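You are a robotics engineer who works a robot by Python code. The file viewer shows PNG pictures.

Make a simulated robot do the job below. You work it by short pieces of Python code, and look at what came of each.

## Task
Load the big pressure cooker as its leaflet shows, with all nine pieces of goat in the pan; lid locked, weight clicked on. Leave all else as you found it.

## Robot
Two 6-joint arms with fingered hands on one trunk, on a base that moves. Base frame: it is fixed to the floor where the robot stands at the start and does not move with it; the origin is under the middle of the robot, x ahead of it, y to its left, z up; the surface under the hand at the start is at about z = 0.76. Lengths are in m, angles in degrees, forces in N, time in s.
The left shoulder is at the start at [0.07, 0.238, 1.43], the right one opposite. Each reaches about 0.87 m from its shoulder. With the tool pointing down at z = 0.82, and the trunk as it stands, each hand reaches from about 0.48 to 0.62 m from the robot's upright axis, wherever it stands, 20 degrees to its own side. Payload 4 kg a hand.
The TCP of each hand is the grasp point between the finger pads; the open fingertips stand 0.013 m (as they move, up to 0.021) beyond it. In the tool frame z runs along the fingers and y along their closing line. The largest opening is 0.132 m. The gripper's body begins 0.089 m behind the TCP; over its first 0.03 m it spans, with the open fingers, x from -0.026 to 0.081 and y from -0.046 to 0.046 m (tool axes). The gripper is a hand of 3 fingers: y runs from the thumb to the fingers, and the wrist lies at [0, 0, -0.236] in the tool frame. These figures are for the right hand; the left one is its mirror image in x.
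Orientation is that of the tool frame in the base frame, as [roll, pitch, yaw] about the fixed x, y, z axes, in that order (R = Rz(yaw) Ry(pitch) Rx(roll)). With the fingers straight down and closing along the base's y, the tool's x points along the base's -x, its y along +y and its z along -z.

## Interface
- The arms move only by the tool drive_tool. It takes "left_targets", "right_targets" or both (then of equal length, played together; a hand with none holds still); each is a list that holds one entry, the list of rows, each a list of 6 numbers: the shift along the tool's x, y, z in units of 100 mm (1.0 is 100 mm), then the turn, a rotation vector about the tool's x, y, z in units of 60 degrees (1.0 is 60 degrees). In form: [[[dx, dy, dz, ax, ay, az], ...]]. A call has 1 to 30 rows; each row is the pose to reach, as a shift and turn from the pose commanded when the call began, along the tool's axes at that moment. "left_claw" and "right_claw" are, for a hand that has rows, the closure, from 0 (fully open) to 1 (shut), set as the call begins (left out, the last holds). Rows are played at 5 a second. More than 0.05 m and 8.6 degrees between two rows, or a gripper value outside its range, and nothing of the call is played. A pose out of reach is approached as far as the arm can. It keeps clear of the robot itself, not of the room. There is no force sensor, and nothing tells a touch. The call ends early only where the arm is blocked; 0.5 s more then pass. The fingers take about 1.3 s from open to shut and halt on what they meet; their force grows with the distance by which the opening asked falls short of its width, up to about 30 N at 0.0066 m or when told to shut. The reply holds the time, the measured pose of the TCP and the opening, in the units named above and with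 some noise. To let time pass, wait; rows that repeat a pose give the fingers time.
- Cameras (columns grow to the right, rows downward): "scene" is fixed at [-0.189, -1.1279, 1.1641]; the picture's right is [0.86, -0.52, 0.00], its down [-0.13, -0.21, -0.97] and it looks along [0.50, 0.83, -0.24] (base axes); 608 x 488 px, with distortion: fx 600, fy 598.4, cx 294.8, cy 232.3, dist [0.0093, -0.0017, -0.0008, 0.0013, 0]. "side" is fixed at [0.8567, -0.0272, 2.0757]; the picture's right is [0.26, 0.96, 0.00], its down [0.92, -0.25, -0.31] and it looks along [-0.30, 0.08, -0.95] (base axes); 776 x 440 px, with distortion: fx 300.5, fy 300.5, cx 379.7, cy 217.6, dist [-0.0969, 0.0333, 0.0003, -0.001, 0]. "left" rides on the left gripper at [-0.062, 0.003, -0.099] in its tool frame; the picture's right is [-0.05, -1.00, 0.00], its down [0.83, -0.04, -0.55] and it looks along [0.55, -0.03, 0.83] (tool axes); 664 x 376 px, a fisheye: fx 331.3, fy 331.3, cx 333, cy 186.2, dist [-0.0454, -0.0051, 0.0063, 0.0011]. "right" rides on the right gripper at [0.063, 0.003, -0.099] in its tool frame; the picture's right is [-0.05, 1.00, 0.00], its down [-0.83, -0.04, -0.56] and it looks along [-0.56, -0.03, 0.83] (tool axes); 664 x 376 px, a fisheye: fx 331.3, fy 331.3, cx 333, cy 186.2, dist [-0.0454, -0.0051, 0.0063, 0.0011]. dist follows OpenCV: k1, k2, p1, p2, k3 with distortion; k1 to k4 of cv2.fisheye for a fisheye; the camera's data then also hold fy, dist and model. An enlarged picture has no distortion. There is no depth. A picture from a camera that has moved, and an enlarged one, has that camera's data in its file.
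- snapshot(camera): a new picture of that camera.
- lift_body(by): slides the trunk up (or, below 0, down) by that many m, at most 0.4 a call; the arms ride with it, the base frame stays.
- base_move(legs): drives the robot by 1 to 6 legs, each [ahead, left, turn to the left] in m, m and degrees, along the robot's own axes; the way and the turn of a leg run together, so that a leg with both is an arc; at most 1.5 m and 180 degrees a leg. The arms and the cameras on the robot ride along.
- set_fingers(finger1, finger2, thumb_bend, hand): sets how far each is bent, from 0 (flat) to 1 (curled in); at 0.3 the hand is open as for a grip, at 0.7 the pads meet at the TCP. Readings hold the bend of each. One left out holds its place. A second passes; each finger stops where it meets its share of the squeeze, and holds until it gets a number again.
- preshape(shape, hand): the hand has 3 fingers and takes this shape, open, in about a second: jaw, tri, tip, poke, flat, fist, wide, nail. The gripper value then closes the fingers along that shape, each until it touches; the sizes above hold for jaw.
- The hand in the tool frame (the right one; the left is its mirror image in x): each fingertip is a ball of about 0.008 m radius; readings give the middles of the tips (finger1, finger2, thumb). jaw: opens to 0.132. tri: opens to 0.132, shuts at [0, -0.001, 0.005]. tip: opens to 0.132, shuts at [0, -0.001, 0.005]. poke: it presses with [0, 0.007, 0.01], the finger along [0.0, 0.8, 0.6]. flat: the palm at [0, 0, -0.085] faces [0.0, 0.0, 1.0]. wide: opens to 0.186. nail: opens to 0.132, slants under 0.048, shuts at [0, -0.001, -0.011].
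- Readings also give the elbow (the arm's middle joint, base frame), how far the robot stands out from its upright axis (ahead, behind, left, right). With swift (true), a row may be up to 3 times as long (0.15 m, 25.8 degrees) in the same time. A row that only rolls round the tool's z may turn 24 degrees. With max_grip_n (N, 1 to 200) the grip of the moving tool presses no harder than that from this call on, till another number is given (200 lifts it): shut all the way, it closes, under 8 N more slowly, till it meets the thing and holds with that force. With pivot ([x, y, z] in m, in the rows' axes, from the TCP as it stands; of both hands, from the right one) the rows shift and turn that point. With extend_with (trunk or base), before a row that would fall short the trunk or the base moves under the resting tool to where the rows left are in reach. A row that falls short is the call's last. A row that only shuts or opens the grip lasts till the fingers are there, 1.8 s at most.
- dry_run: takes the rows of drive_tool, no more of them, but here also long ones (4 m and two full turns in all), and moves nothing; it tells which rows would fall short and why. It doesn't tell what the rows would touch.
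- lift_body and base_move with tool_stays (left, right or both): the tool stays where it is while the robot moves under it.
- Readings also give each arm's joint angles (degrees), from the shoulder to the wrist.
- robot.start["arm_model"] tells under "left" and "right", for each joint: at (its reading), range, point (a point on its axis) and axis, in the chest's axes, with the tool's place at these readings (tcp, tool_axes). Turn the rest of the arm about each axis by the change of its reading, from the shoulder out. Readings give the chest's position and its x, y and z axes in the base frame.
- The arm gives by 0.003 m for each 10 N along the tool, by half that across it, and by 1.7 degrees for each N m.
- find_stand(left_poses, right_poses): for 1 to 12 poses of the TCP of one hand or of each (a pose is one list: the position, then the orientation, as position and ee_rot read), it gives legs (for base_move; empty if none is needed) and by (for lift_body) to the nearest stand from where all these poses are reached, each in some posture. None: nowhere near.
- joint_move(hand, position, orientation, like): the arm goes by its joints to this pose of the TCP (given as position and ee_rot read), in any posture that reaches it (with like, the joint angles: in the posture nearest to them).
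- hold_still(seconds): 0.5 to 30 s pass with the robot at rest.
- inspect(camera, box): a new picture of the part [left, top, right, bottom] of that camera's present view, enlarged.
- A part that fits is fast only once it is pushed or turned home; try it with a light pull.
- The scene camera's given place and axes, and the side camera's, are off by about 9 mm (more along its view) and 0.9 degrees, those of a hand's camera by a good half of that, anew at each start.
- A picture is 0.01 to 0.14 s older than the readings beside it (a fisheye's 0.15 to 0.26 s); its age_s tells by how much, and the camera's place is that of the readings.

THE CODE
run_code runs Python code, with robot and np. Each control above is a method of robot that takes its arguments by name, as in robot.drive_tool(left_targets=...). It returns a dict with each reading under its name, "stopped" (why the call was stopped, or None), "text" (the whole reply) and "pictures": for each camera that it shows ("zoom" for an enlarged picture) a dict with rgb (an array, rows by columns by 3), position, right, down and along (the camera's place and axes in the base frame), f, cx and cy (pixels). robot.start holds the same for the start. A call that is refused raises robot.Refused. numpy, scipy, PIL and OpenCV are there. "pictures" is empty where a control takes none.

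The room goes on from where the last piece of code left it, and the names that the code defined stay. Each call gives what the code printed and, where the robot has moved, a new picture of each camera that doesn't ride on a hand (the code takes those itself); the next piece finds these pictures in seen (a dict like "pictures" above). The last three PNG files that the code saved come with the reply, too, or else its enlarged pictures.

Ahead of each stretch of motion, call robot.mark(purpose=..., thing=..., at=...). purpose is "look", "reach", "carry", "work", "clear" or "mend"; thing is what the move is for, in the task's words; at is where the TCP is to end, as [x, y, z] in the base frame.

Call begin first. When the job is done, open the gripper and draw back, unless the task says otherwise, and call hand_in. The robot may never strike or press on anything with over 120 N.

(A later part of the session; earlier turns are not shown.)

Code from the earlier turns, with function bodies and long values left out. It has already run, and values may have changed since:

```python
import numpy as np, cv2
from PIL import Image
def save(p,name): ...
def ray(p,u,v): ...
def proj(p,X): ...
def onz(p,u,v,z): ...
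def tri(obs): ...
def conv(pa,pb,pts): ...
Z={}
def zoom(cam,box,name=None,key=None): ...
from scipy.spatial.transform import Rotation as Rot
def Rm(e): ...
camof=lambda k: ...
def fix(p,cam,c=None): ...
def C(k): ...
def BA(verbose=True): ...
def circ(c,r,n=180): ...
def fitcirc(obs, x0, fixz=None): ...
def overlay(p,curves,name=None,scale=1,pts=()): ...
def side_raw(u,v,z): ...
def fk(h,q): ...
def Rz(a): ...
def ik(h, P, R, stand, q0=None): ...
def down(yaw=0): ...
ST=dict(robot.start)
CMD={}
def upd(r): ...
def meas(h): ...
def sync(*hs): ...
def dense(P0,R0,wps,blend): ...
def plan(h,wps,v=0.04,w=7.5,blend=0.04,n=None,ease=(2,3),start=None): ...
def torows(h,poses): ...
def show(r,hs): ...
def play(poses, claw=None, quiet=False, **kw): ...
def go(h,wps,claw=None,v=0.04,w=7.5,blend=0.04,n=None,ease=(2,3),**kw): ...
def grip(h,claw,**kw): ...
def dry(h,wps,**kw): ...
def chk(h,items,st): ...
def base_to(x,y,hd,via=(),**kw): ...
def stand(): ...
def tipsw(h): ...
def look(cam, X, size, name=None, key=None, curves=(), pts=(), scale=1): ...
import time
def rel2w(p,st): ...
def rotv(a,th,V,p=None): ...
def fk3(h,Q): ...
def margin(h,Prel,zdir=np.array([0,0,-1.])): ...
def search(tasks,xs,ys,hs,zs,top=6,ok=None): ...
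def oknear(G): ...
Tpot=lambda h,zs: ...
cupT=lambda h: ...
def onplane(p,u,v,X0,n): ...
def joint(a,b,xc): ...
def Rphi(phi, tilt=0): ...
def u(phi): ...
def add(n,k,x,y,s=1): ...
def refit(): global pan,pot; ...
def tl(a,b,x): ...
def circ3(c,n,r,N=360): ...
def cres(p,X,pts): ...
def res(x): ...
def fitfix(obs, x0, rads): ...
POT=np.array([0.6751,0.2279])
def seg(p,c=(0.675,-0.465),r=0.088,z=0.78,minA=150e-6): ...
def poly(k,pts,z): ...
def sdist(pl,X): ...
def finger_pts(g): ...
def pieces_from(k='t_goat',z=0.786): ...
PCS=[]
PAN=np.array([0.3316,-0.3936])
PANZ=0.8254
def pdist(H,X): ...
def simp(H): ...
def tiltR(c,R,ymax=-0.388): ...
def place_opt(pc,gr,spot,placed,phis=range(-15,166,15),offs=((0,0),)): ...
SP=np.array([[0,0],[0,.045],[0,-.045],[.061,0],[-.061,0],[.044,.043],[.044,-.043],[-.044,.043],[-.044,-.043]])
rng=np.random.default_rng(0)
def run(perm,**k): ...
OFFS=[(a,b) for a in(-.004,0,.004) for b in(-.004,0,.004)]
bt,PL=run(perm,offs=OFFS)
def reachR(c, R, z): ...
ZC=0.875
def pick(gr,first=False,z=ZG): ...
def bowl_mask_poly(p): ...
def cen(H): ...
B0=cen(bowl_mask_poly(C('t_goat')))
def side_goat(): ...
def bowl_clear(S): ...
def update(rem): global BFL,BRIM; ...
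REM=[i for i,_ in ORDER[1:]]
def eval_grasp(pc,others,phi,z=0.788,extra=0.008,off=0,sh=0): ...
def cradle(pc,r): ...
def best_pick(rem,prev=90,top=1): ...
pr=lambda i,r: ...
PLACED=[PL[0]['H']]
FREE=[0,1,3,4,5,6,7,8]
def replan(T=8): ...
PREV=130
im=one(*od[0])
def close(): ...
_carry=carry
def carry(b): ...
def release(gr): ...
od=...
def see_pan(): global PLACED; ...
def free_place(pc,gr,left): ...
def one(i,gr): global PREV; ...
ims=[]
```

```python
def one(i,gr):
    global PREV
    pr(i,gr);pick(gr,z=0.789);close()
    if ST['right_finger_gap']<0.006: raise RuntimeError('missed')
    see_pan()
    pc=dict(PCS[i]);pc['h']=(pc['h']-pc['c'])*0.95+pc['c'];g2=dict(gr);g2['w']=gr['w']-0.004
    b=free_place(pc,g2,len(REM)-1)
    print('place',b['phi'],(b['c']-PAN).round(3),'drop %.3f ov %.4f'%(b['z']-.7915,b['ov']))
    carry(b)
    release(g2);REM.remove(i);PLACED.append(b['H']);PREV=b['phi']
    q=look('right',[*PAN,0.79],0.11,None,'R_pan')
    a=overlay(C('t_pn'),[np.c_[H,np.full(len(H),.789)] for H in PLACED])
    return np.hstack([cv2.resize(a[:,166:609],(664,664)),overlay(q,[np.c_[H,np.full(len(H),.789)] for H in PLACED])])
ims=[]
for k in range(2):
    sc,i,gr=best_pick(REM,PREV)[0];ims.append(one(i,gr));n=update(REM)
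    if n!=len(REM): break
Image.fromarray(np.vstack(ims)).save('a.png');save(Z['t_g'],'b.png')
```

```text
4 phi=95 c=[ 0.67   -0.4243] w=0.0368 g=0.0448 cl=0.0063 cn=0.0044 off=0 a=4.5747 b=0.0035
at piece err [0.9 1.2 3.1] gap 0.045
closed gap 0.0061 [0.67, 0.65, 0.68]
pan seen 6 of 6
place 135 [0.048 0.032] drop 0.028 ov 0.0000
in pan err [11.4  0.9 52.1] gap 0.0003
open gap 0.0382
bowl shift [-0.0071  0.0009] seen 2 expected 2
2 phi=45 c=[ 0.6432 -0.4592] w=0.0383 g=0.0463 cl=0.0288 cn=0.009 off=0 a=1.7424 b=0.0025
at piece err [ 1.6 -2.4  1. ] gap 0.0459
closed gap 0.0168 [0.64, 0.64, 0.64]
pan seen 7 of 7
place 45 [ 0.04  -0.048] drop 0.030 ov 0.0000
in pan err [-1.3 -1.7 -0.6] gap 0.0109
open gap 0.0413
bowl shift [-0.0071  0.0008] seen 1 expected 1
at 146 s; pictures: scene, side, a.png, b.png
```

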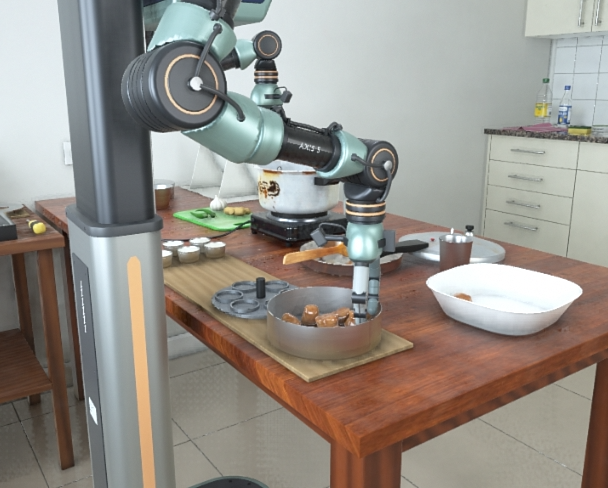

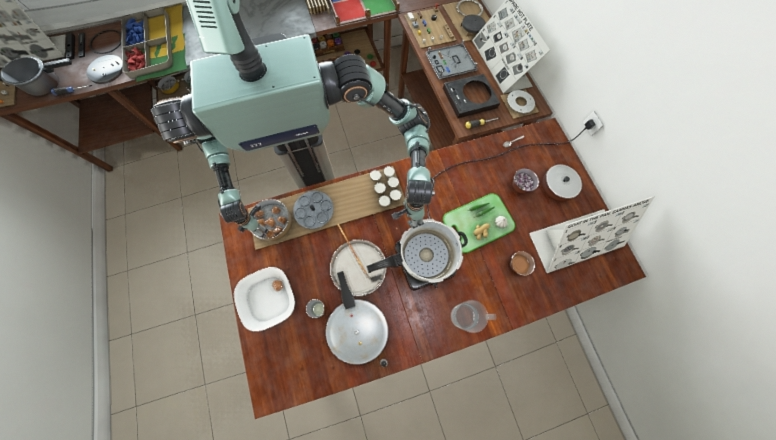

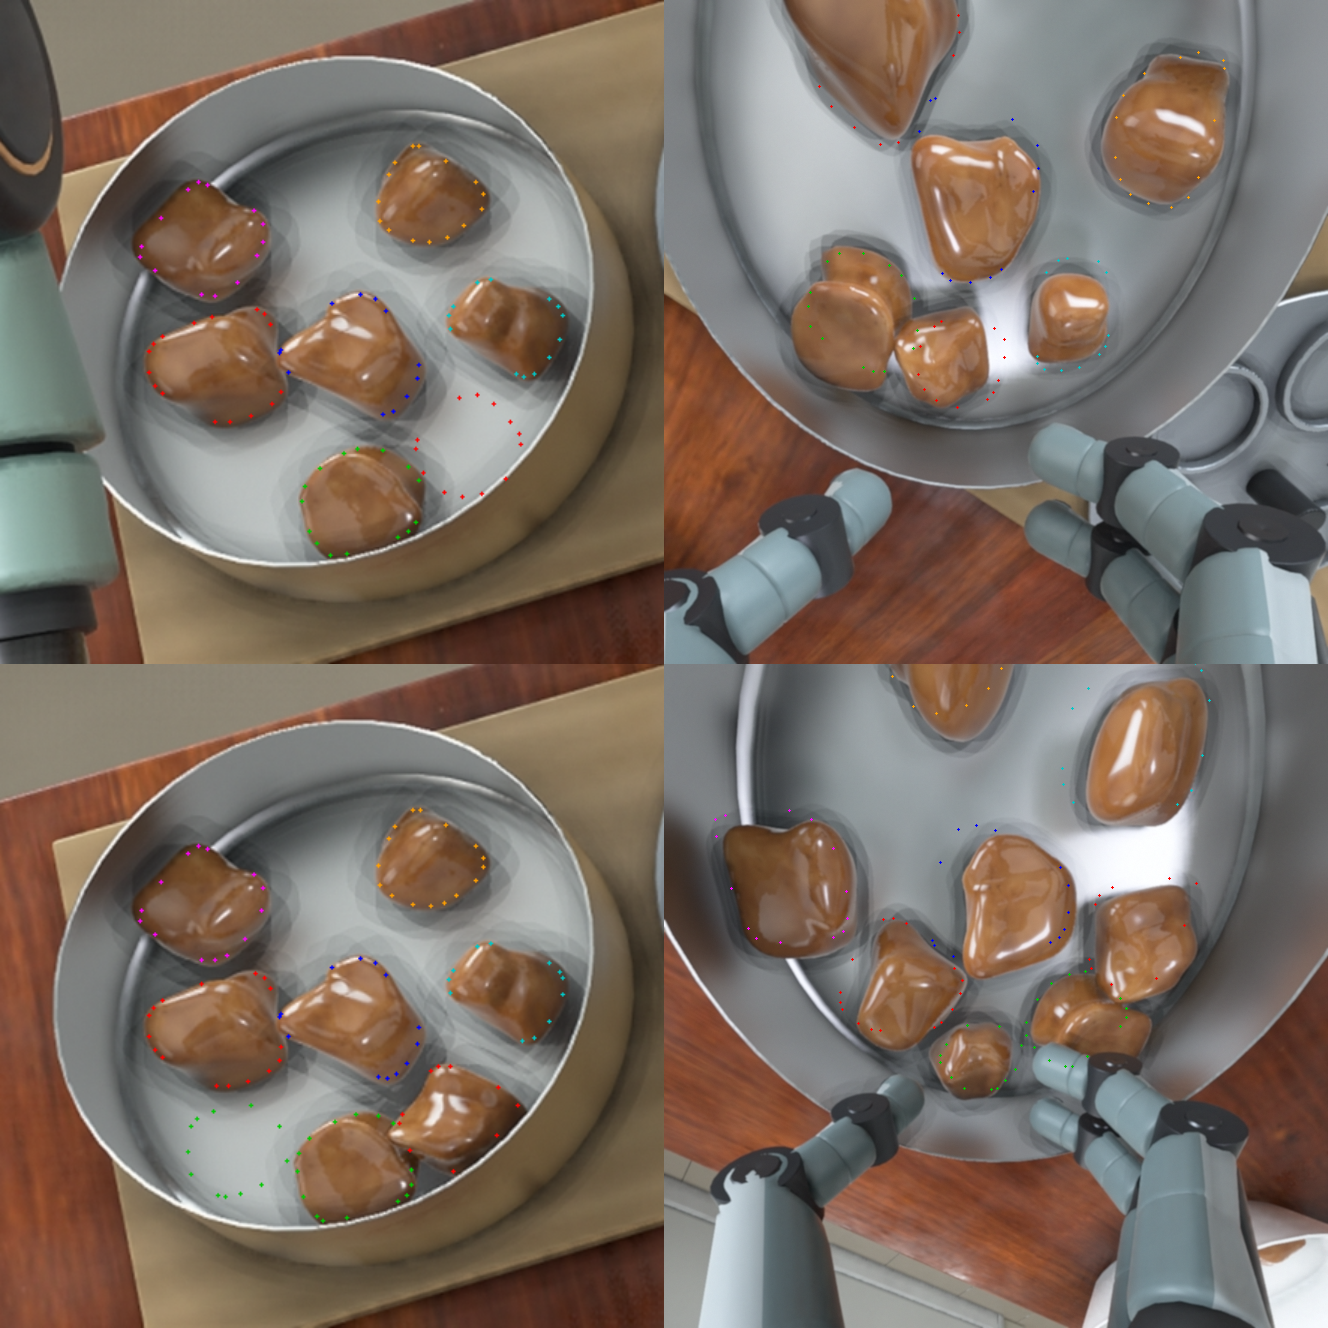

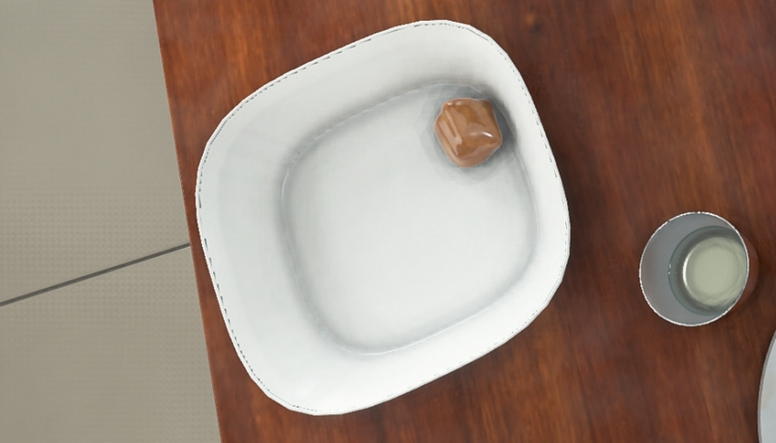

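```python
_play=play
def play(poses,claw=None,quiet=False,tol=0.009,**kw):
    N=max(len(v) for v in poses.values())
    if N>1:
        a={}
        for h,v in poses.items():
            v=v+[v[-1]]*(N-len(v));v=[v[int(round(i))] for i in np.linspace(0,N-1,min(N,30))];a[h+'_targets']=[torows(h,v)]
        t=robot.dry_run(**a)['text']
        if 'fall short' in t: print(t);raise RuntimeError('dry run')
    r=_play(poses,claw,quiet,**kw)
    for h in poses:
        if np.linalg.norm(meas(h)[0]-CMD[h][0])>tol: show(r,[h]);print(r['text'][:400]);raise RuntimeError('short')
    return r
def tiltR(c,R,ymax=-0.40):
    a=np.degrees(np.arcsin(max(0,c[1]-ymax)/0.236));return Rot.from_euler('x',a,degrees=True).as_matrix()@R
for sc,i,r in best_pick(REM,PREV,5): pr(i,r)
```

```text
0 phi=15 c=[ 0.6218 -0.4145] w=0.0452 g=0.0532 cl=0.0018 cn=1 off=-0.004 a=8.3474 b=0.0045
0 phi=15 c=[ 0.6208 -0.4106] w=0.0452 g=0.0532 cl=0.0006 cn=1 off=0 a=4.362 b=0.0015
0 phi=25 c=[ 0.6232 -0.4145] w=0.0464 g=0.0544 cl=0.0006 cn=1 off=-0.004 a=7.495 b=0.0055
0 phi=5 c=[ 0.6212 -0.4148] w=0.0444 g=0.0524 cl=-0.0004 cn=1 off=-0.004 a=2.2516 b=0.003
0 phi=5 c=[ 0.6209 -0.4108] w=0.0444 g=0.0524 cl=-0.0017 cn=1 off=0 a=4.3723 b=0.0005
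at 146 s; pictures: none, as the robot has not moved
```

```python
sc,i,gr=best_pick(REM,PREV)[0]
_reachR=reachR
def reachR(c,R,z): return Rot.from_rotvec(np.cross([0,0,1],[0.5,-0.86,0])*np.radians(8)).as_matrix()@R
print(reachR(None,Rphi(15),0)[:,2])
im=one(i,gr);reachR=_reachR
Image.fromarray(im).save('a.png');p=side_goat();print('bowl shift',cen(bowl_mask_poly(p))-B0);save(Z['t_g'],'b.png')
```

```text
[-0.0696  0.1197 -0.9904]
0 phi=15 c=[ 0.6218 -0.4145] w=0.0452 g=0.0532 cl=0.0018 cn=1 off=-0.004 a=8.3474 b=0.0045
at piece err [ 1.9 -3.2 -0.2] gap 0.053
closed gap 0.0302 [0.59, 0.6, 0.61]
pan seen 6 of 8
place 75 [-0.061 -0.002] drop 0.032 ov 0.0016
in pan err [ 1.7 -1.7 -0.1] gap 0.0001
open gap 0.0455
bowl shift [-0.0071  0.0009]
at 154 s; pictures: scene, side, a.png, b.png
```

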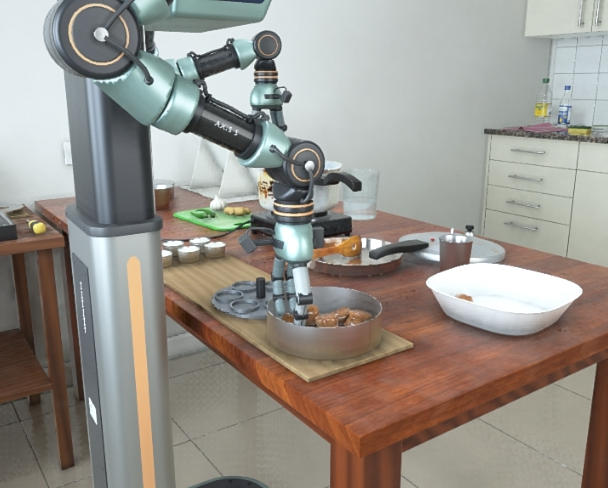

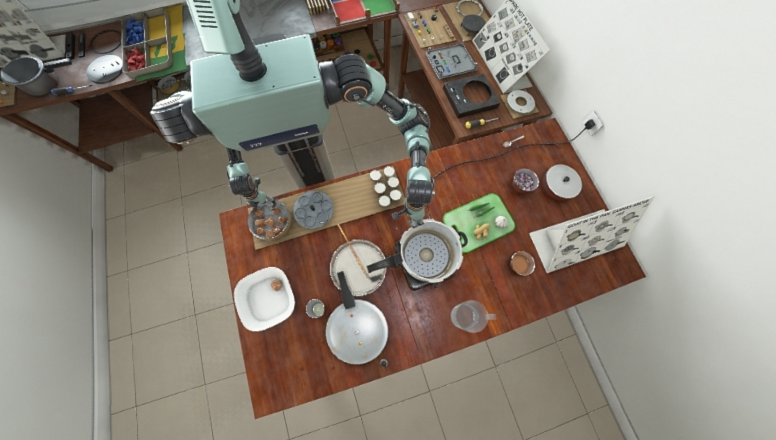

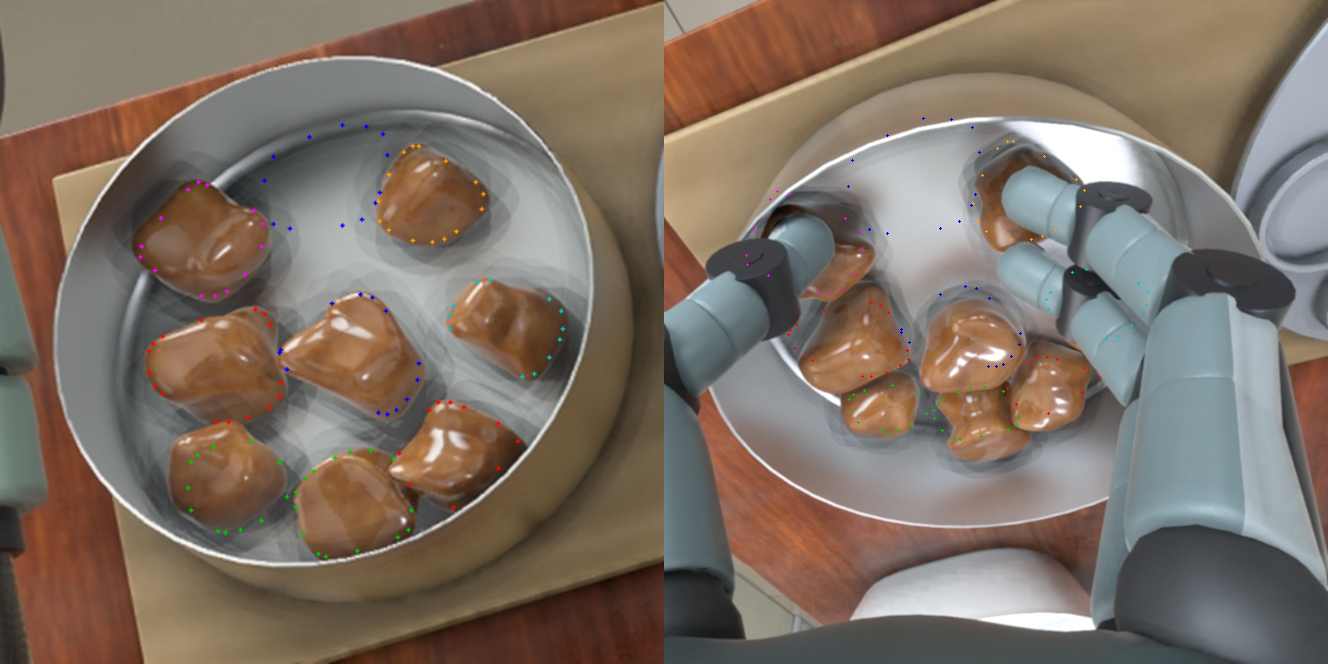

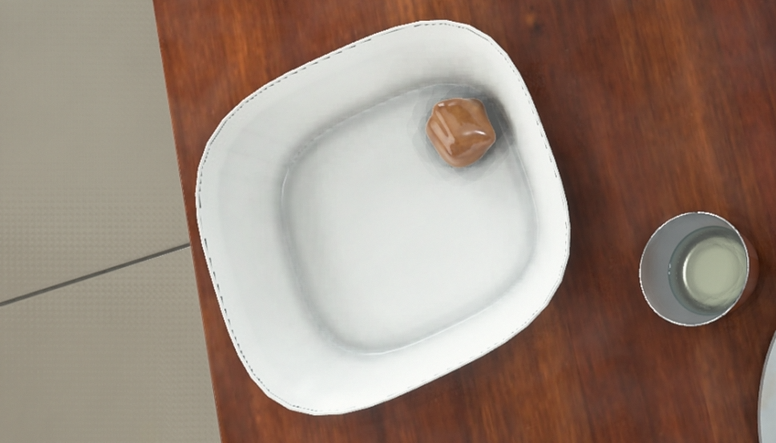

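```python
REM=[0];PLACED.pop();update(REM)
c=[]
for phi in range(-45,166,10):
    r=eval_grasp(PCS[0],[],phi,z=0.785);r['a'],r['b']=cradle(PCS[0],r);pr(0,r)
```

```text
bowl shift [-0.0071  0.0009] seen 1 expected 1
 piece 0 moved [-0.0015 -0.0053]
0 phi=-45 c=[ 0.6217 -0.4172] w=0.0404 g=0.0484 cl=-0.0093 cn=1 off=0 a=2.7238 b=0.002
0 phi=-35 c=[ 0.6214 -0.4167] w=0.0424 g=0.0504 cl=-0.0087 cn=1 off=0 a=10.6858 b=0.0015
0 phi=-25 c=[ 0.6206 -0.4163] w=0.0437 g=0.0517 cl=-0.0086 cn=1 off=0 a=16.7677 b=0.0005
0 phi=-15 c=[ 0.6199 -0.4161] w=0.0443 g=0.0523 cl=-0.0073 cn=1 off=0 a=17.8295 b=0.001
0 phi=-5 c=[ 0.6197 -0.4161] w=0.0444 g=0.0524 cl=-0.0052 cn=1 off=0 a=3.3049 b=0.001
0 phi=5 c=[ 0.6194 -0.4161] w=0.0444 g=0.0524 cl=-0.0034 cn=1 off=0 a=4.3723 b=0.0005
0 phi=15 c=[ 0.6193 -0.4159] w=0.0452 g=0.0532 cl=-0.0018 cn=1 off=0 a=4.362 b=0.0015
0 phi=25 c=[ 0.62   -0.4162] w=0.0464 g=0.0544 cl=0.0 cn=1 off=0 a=3.0698 b=0.003
0 phi=35 c=[ 0.621  -0.4168] w=0.0475 g=0.0555 cl=-0.0038 cn=1 off=0 a=2.4605 b=0.006
0 phi=45 c=[ 0.6217 -0.4172] w=0.0501 g=0.0581 cl=-0.008 cn=1 off=0 a=11.0587 b=0.0065
0 phi=55 c=[ 0.6214 -0.4167] w=0.0515 g=0.0595 cl=-0.0121 cn=1 off=0 a=5.97 b=0.0025
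0 phi=65 c=[ 0.6206 -0.4163] w=0.0513 g=0.0593 cl=-0.0152 cn=1 off=0 a=12.6482 b=0.0015
0 phi=75 c=[ 0.6199 -0.4161] w=0.0495 g=0.0575 cl=-0.0164 cn=1 off=0 a=14.6942 b=0.005
0 phi=85 c=[ 0.6197 -0.4161] w=0.0471 g=0.0551 cl=-0.0163 cn=1 off=0 a=19.1348 b=0.007
0 phi=95 c=[ 0.6194 -0.4161] w=0.0445 g=0.0525 cl=-0.0156 cn=1 off=0 a=11.5267 b=0.007
0 phi=105 c=[ 0.6193 -0.4159] w=0.0414 g=0.0494 cl=-0.0135 cn=1 off=0 a=2.5294 b=0.006
0 phi=115 c=[ 0.62   -0.4162] w=0.0404 g=0.0484 cl=-0.0137 cn=1 off=0 a=3.8566 b=0.0035
0 phi=125 c=[ 0.621  -0.4168] w=0.0396 g=0.0476 cl=-0.0128 cn=1 off=0 a=6.3783 b=0.002
0 phi=135 c=[ 0.6217 -0.4172] w=0.0404 g=0.0484 cl=-0.0116 cn=1 off=0 a=11.793 b=0.001
0 phi=145 c=[ 0.6214 -0.4167] w=0.0424 g=0.0504 cl=-0.0109 cn=1 off=0 a=4.4692 b=0.004
0 phi=155 c=[ 0.6206 -0.4163] w=0.0437 g=0.0517 cl=-0.0098 cn=1 off=0 a=6.3506 b=0.005
0 phi=165 c=[ 0.6199 -0.4161] w=0.0443 g=0.0523 cl=-0.0097 cn=1 off=0 a=0.899 b=0.005
at 154 s; pictures: 364_zoom.png
```

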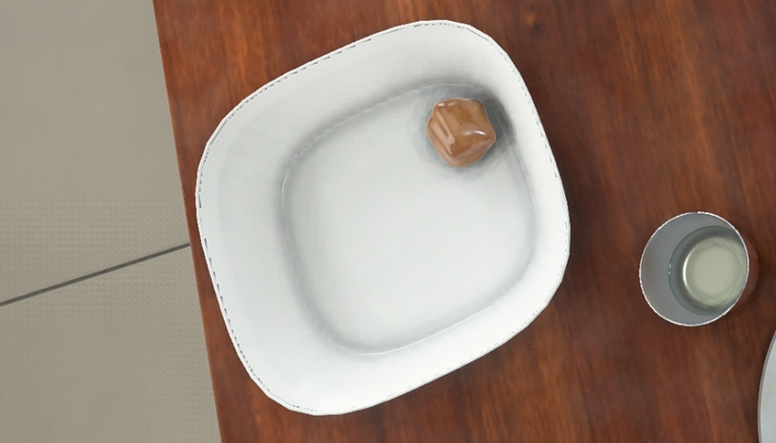

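```python
gr=eval_grasp(PCS[0],[],20,z=0.784,extra=0.005,sh=0.001);sync('right')
pick(gr,z=0.784)
look('right',CMD['right'][0],0.06,'a.png',None,pts=tipsw('right'),curves=[np.c_[PCS[0]['h'],np.full(len(PCS[0]['h']),.783)]])
close()
look('right',CMD['right'][0],0.06,'b.png',None,pts=tipsw('right'));
```

```text
at piece err [-1.1  3.4 -1.5] gap 0.049
closed gap 0.0286 [0.62, 0.6, 0.61]
at 159 s; pictures: scene, side, a.png, b.png
```

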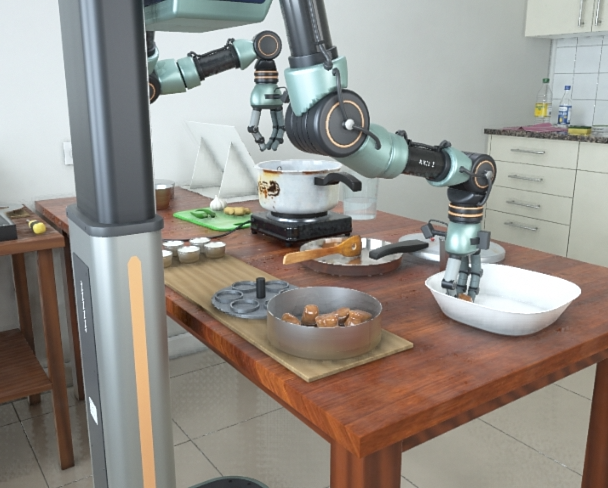

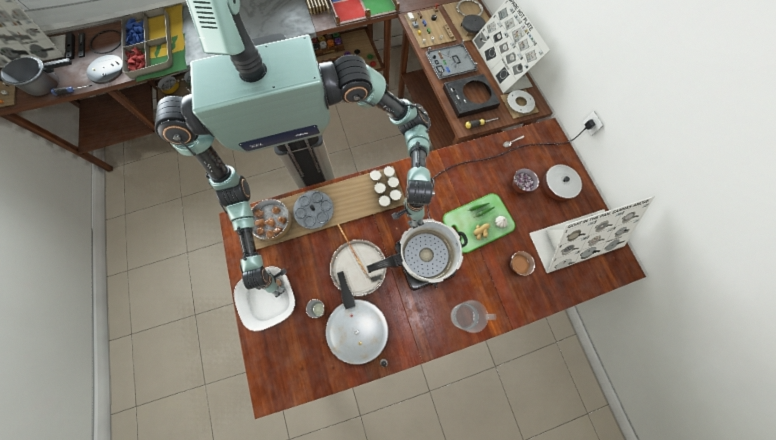

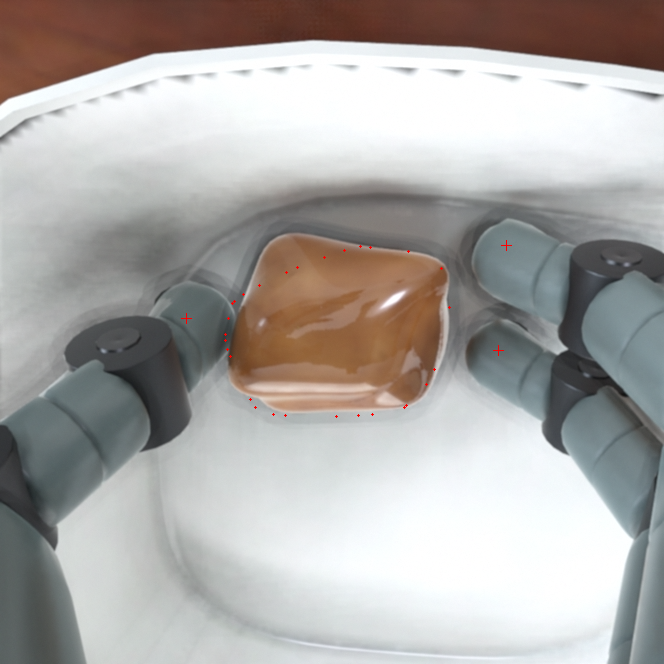

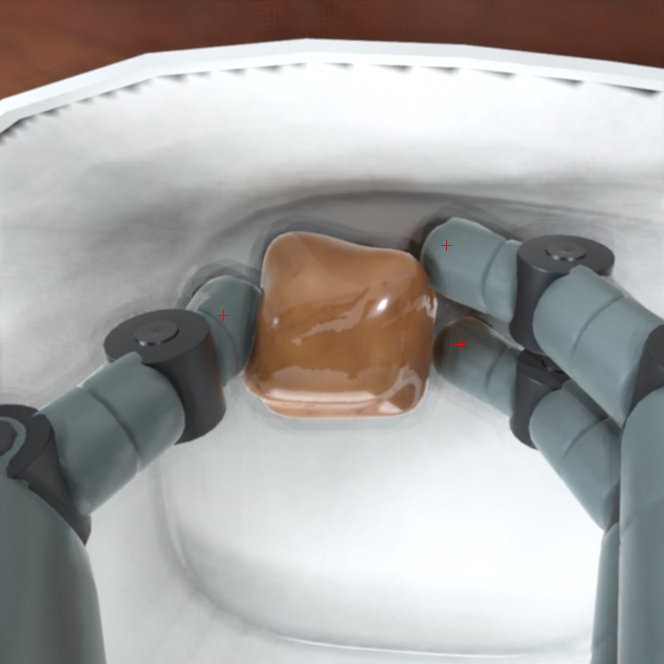

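```python
see_pan()
pc=dict(PCS[0]);pc['h']=(pc['h']-pc['c'])*0.93+pc['c'];g2=dict(gr);g2['w']=gr['w']-0.004
b=free_place(pc,g2,0);print('place',b['phi'],(b['c']-PAN).round(3),'drop %.3f ov %.4f'%(b['z']-.7915,b['ov']))
b['z']-=0.003
robot.mark(purpose='carry',thing='goat piece',at=[*map(float,b['c']),float(b['z'])])
P0=CMD['right'][0]
go('right',[([P0[0],P0[1],0.845],None)],v=0.025,ease=(2,1));
if ST['right_finger_gap']>0.008:
    carry(b);release(g2);REM=[]
    look('right',[*PAN,0.79],0.11,'a.png','R_pan')
p=side_goat();print('bowl shift',cen(bowl_mask_poly(p))-B0);save(Z['t_g'],'b.png')
```

```text
pan seen 6 of 8
place 80 [-0.065  0.001] drop 0.032 ov 0.0011
right pos [ 0.6194 -0.4146  0.8419] err mm [-1.2  0.9 -3.1] rot err [ 0.2  0.3 -0.1] gap 0.0235 q [4.9, 0.4, 0.0, 84.4, 0.5, -89.6, -20.1]
t 160.7 stand [ 0.179 -0.176 -0.011  1.429] stopped None
in pan err [-1.   4.5 -0.2] gap 0.0229
open gap 0.0484
bowl shift [-0.0092  0.0015]
at 165 s; pictures: scene, side, a.png, b.png
```

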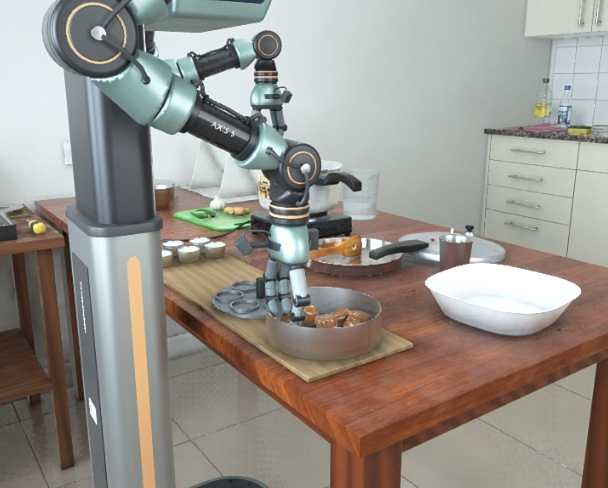

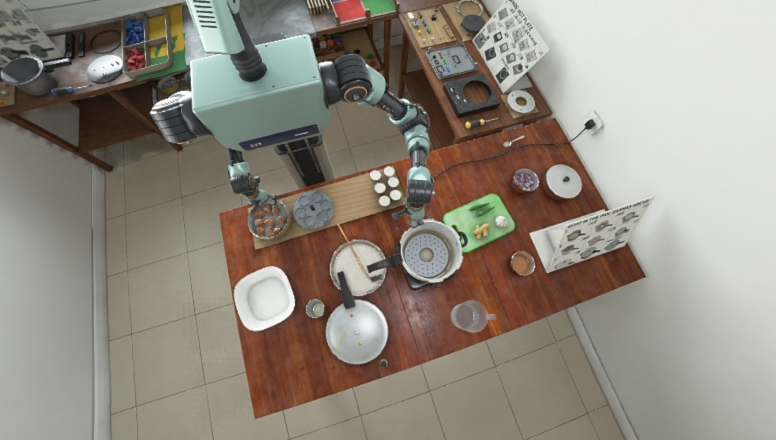

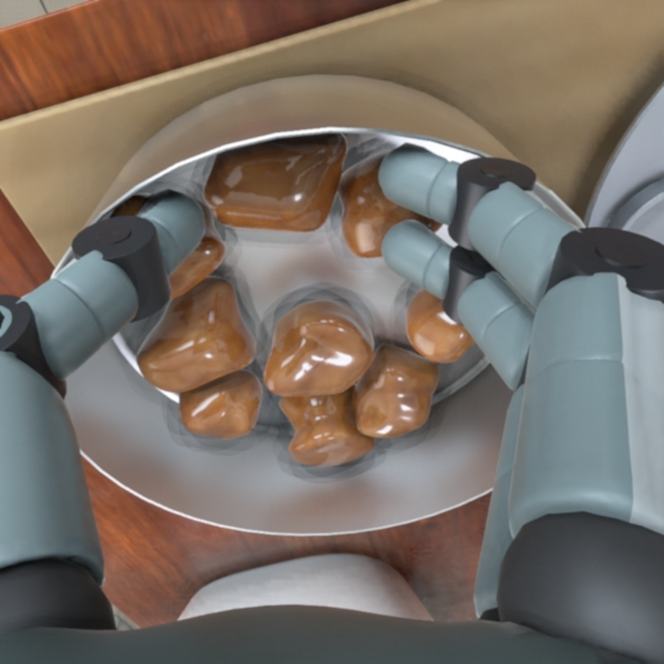

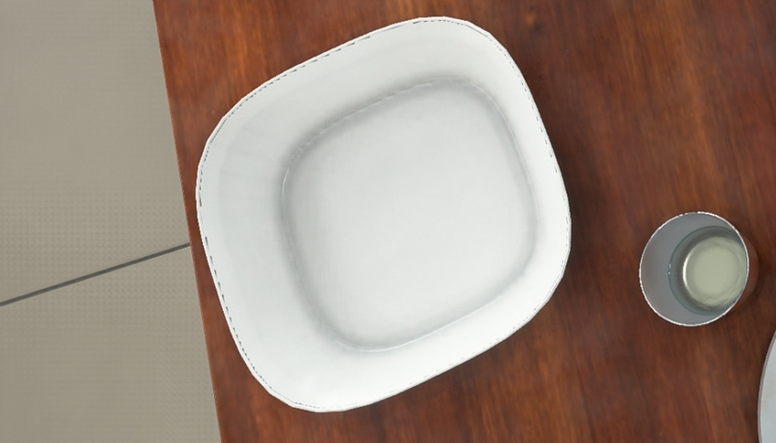

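```python
robot.mark(purpose='reach',thing='pan',at=[*map(float,PAN),0.812])
sync('right');P0=CMD['right'][0]
go('right',[([P0[0],P0[1],0.85],None,0.015),([*PAN,0.858],Rphi(100))],v=0.025,max_grip_n=200)
r=upd(robot.preshape(shape='wide',hand='right'));print(ST['right_fingertips'],ST['right_bend'],ST['right_finger_gap'])
T=tipsw('right');pc_=circ([*PAN,PANZ],0.091,120)
look('scene',[*PAN,0.85],0.13,'a.png','s_pn2',pts=T,curves=[pc_],scale=2)
look('right',[*PAN,0.80],0.13,'b.png','R_pn2',pts=T,curves=[pc_],scale=1.5)
look('side',[*PAN,0.80],0.13,'c.png','t_pn2',pts=T,curves=[pc_],scale=1.5);
```

```text
right pos [ 0.3322 -0.3945  0.858 ] err mm [ 0.6 -0.9  0. ] rot err [ 0.1 -0.4  0.3] gap 0.0481 q [-48.1, -6.1, 0.0, 125.3, -4.0, -76.8, -104.0]
t 166.7 stand [ 0.177 -0.175 -0.011  1.429] stopped None
[[0.0112, 0.0995, -0.0113], [-0.012, 0.1006, -0.0109], [-0.0001, -0.0992, -0.0119]] [0.04, 0.04, 0.31] 0.1559
at 168 s; pictures: scene, side, a.png, b.png, c.png
```

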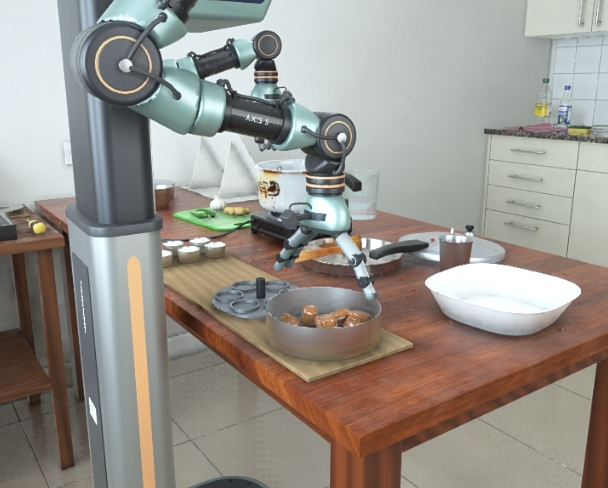

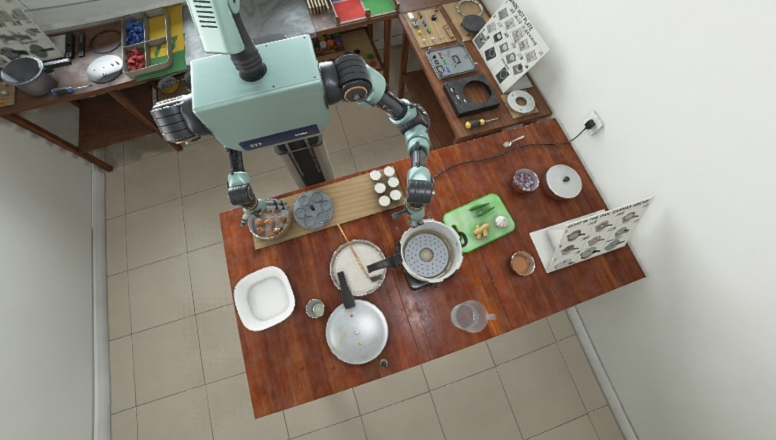

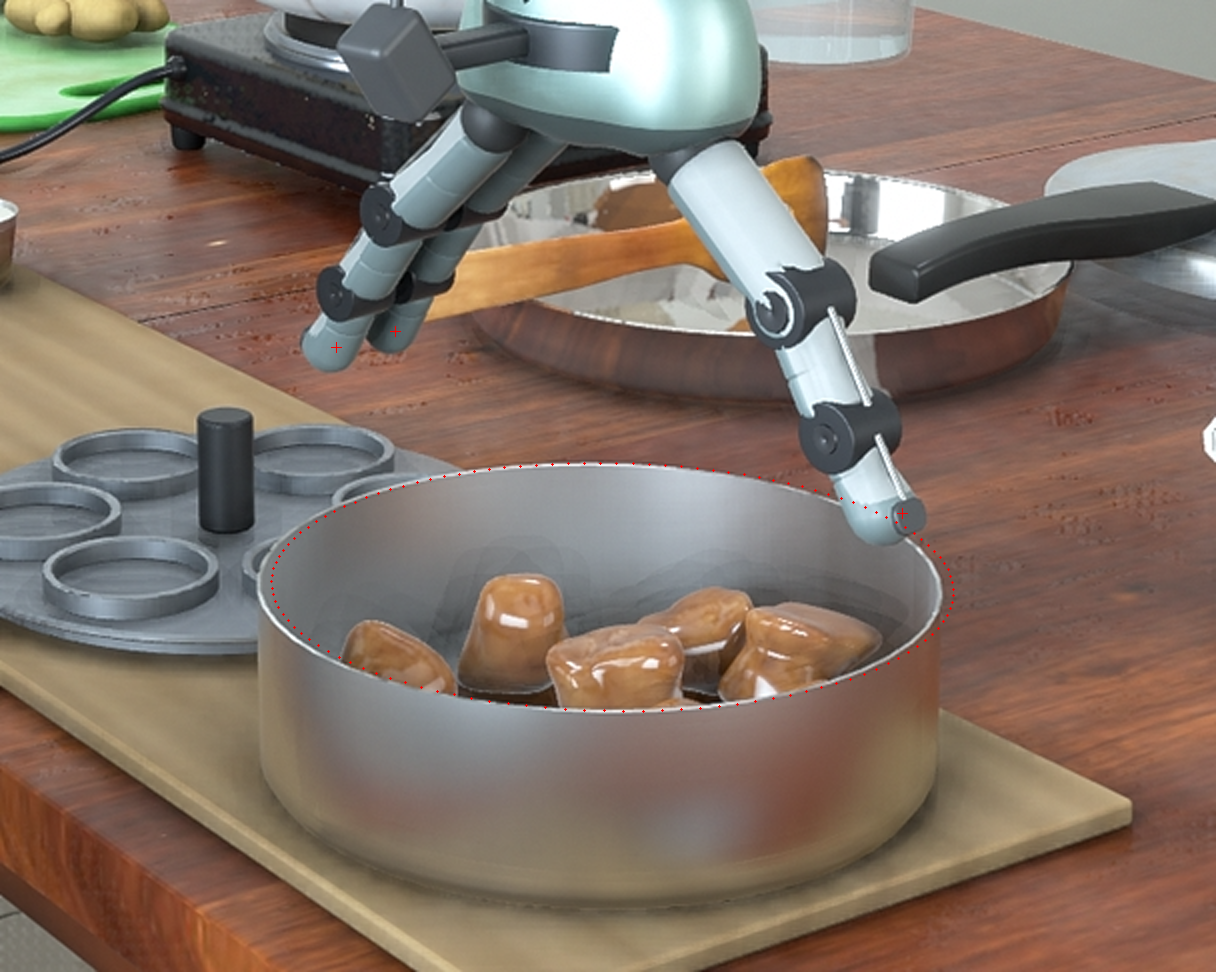

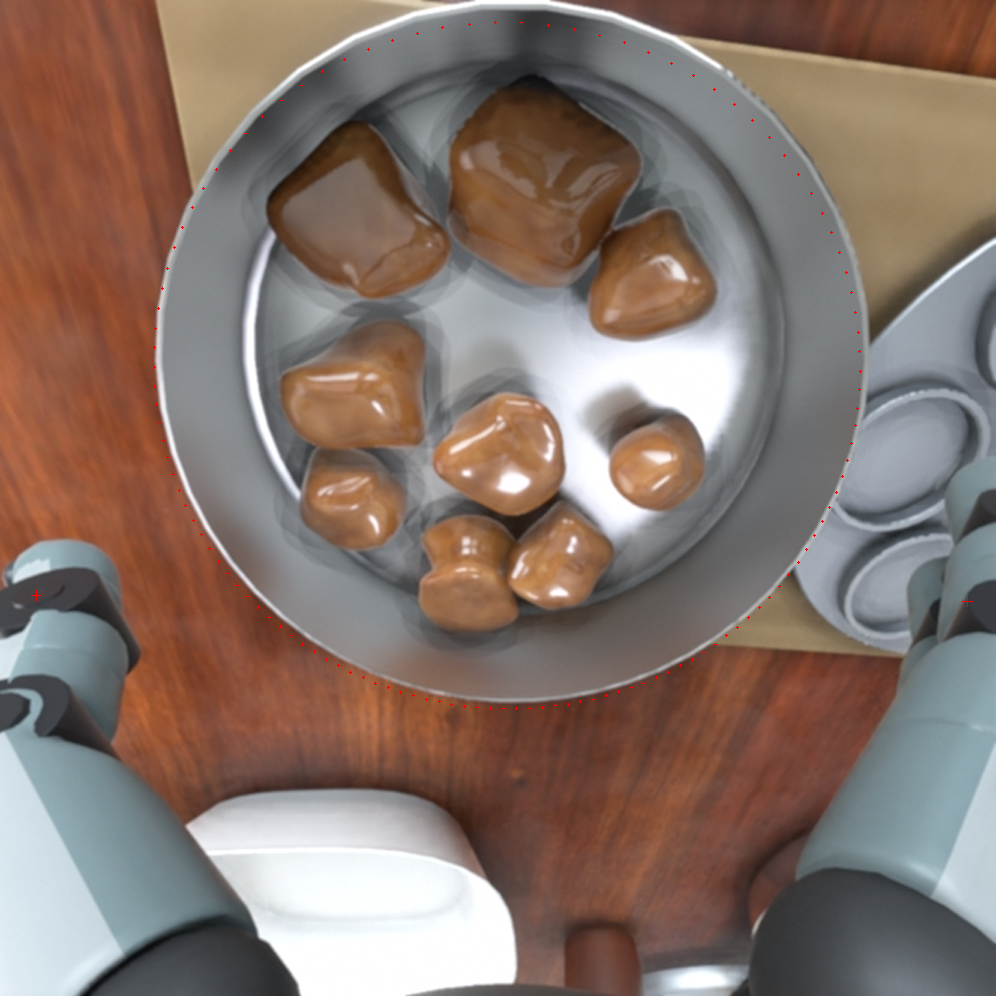

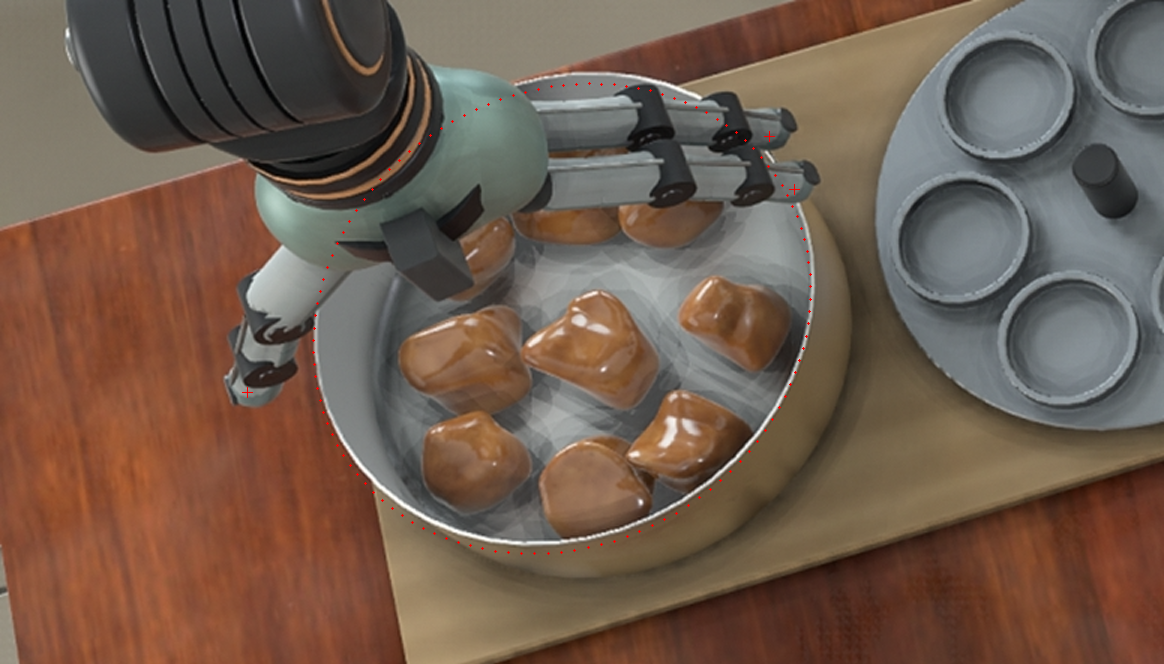

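```python
PAN=np.array([0.3282,-0.3934]);sync('right')
play({'right':[CMD['right']]*2+plan('right',[([*PAN,0.84],Rphi(100),0.005),([*PAN,0.809],None)],v=0.015)},{'right':1-0.128/0.186})
print(ST['right_fingertips'],ST['right_bend'])
robot.mark(purpose='work',thing='pan',at=[*map(float,PAN),0.809])
play({'right':[CMD['right']]*3},{'right':1-0.157/0.186})
print(ST['right_fingertips'],ST['right_bend'])
T=tipsw('right');pc_=circ([*PAN,PANZ],0.091,120);print(T,np.linalg.norm(T[:,:2]-PAN,axis=1))
look('scene',[*PAN,0.83],0.12,'a.png',None,pts=T,curves=[pc_],scale=1.5)
look('right',[*PAN,0.80],0.2,'b.png',None,pts=T,curves=[pc_],scale=1.5);
```

```text
right pos [ 0.3289 -0.3933  0.8086] err mm [ 0.7  0.1 -0.4] rot err [ 0.2  0.2 -0. ] gap 0.1275 q [-45.2, -4.8, 0.0, 115.0, -3.4, -69.9, -102.3]
t 170.7 stand [ 0.177 -0.175 -0.011  1.429] stopped None
[[0.0115, 0.0725, 0.0056], [-0.0118, 0.0723, 0.005], [-0.0002, -0.0733, 0.0031]] [0.31, 0.31, 0.32]
right pos [ 0.3282 -0.3961  0.809 ] err mm [ 0.  -2.7  0. ] rot err [-0.5 -0.1  0.1] gap 0.1534 q [-45.2, -5.3, 0.0, 115.0, -4.5, -69.6, -102.3]
t 172.6 stand [ 0.177 -0.175 -0.011  1.429] stopped None
[[0.0121, 0.082, 0.0], [-0.0112, 0.0819, 0.0001], [-0.0003, -0.0766, 0.0001]] [0.23, 0.23, 0.31]
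[[ 0.3019 -0.3175  0.8083]
 [ 0.3249 -0.3135  0.8082]
 [ 0.3419 -0.4715  0.8096]] [0.0803 0.08   0.0793]
at 173 s; pictures: scene, side, a.png, b.png
```

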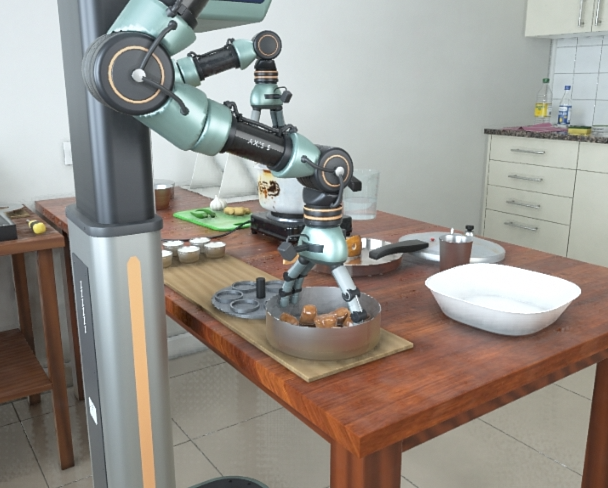

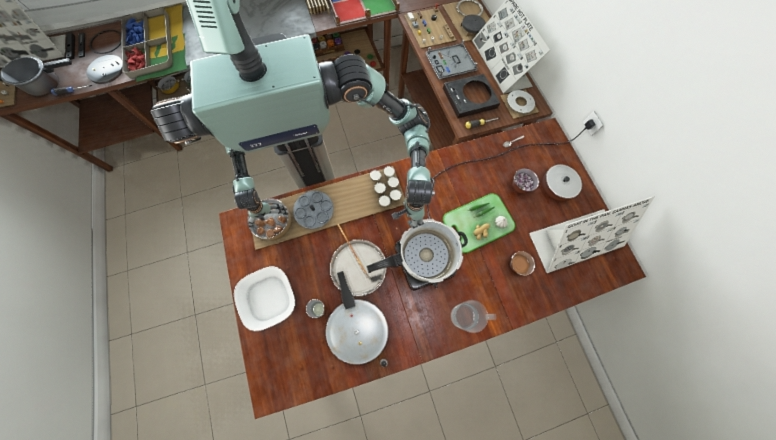

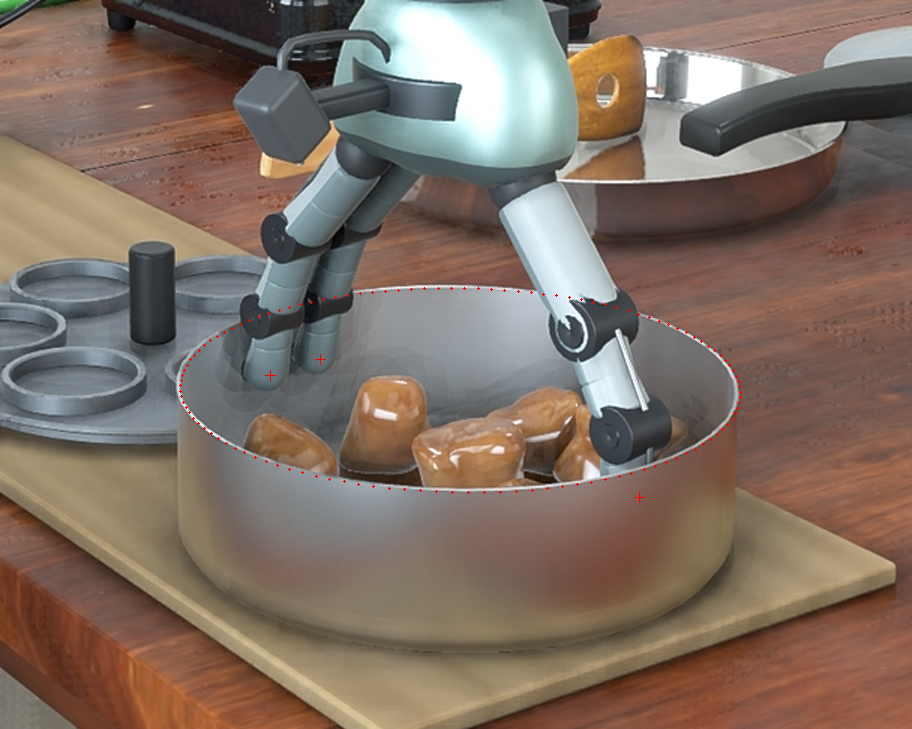

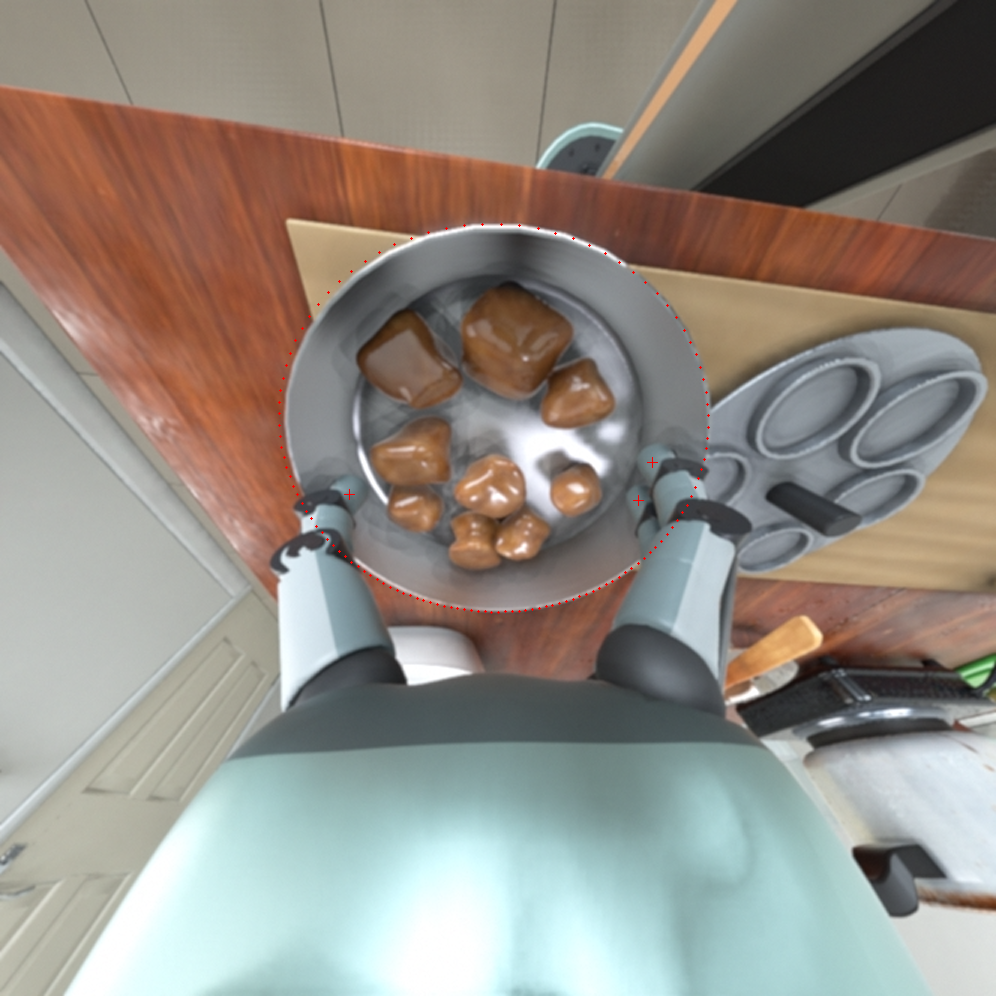

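```python
play({'right':[CMD['right']]*2},{'right':1-0.166/0.186});print(ST['right_fingertips'],ST['right_bend'])
robot.mark(purpose='carry',thing='pan',at=[*map(float,POT),0.895])
go('right',[([*PAN,0.830],None)],v=0.008)
print(ST['right_fingertips'],ST['right_bend'])
T=tipsw('right');pc_=circ([*PAN,PANZ+0.021],0.091,120)
look('scene',[*PAN,0.83],0.12,'a.png','s_pn3',pts=T,curves=[pc_],scale=2);
```

```text
right pos [ 0.3264 -0.3906  0.8101] err mm [-1.8  2.8  1.1] rot err [1.  0.2 0. ] gap 0.1481 q [-45.3, -4.3, 0.0, 115.2, -2.1, -70.0, -102.4]
t 178.3 stand [ 0.178 -0.174 -0.011  1.429] stopped None
[[0.0117, 0.0781, 0.0053], [-0.012, 0.0795, 0.0052], [0.0005, -0.0794, -0.0008]] [0.25, 0.24, 0.07]
right pos [ 0.3283 -0.393   0.8289] err mm [ 0.1  0.4 -1.1] rot err [0.2 0.  0. ] gap 0.1508 q [-46.5, -5.5, 0.0, 119.4, -3.7, -72.8, -103.0]
t 179.9 stand [ 0.178 -0.175 -0.011  1.43 ] stopped None
[[0.0126, 0.076, 0.0056], [-0.0114, 0.0758, 0.0063], [0.0006, -0.0801, -0.0021]] [0.27, 0.27, 0.02]
at 180 s; pictures: scene, side, a.png
```

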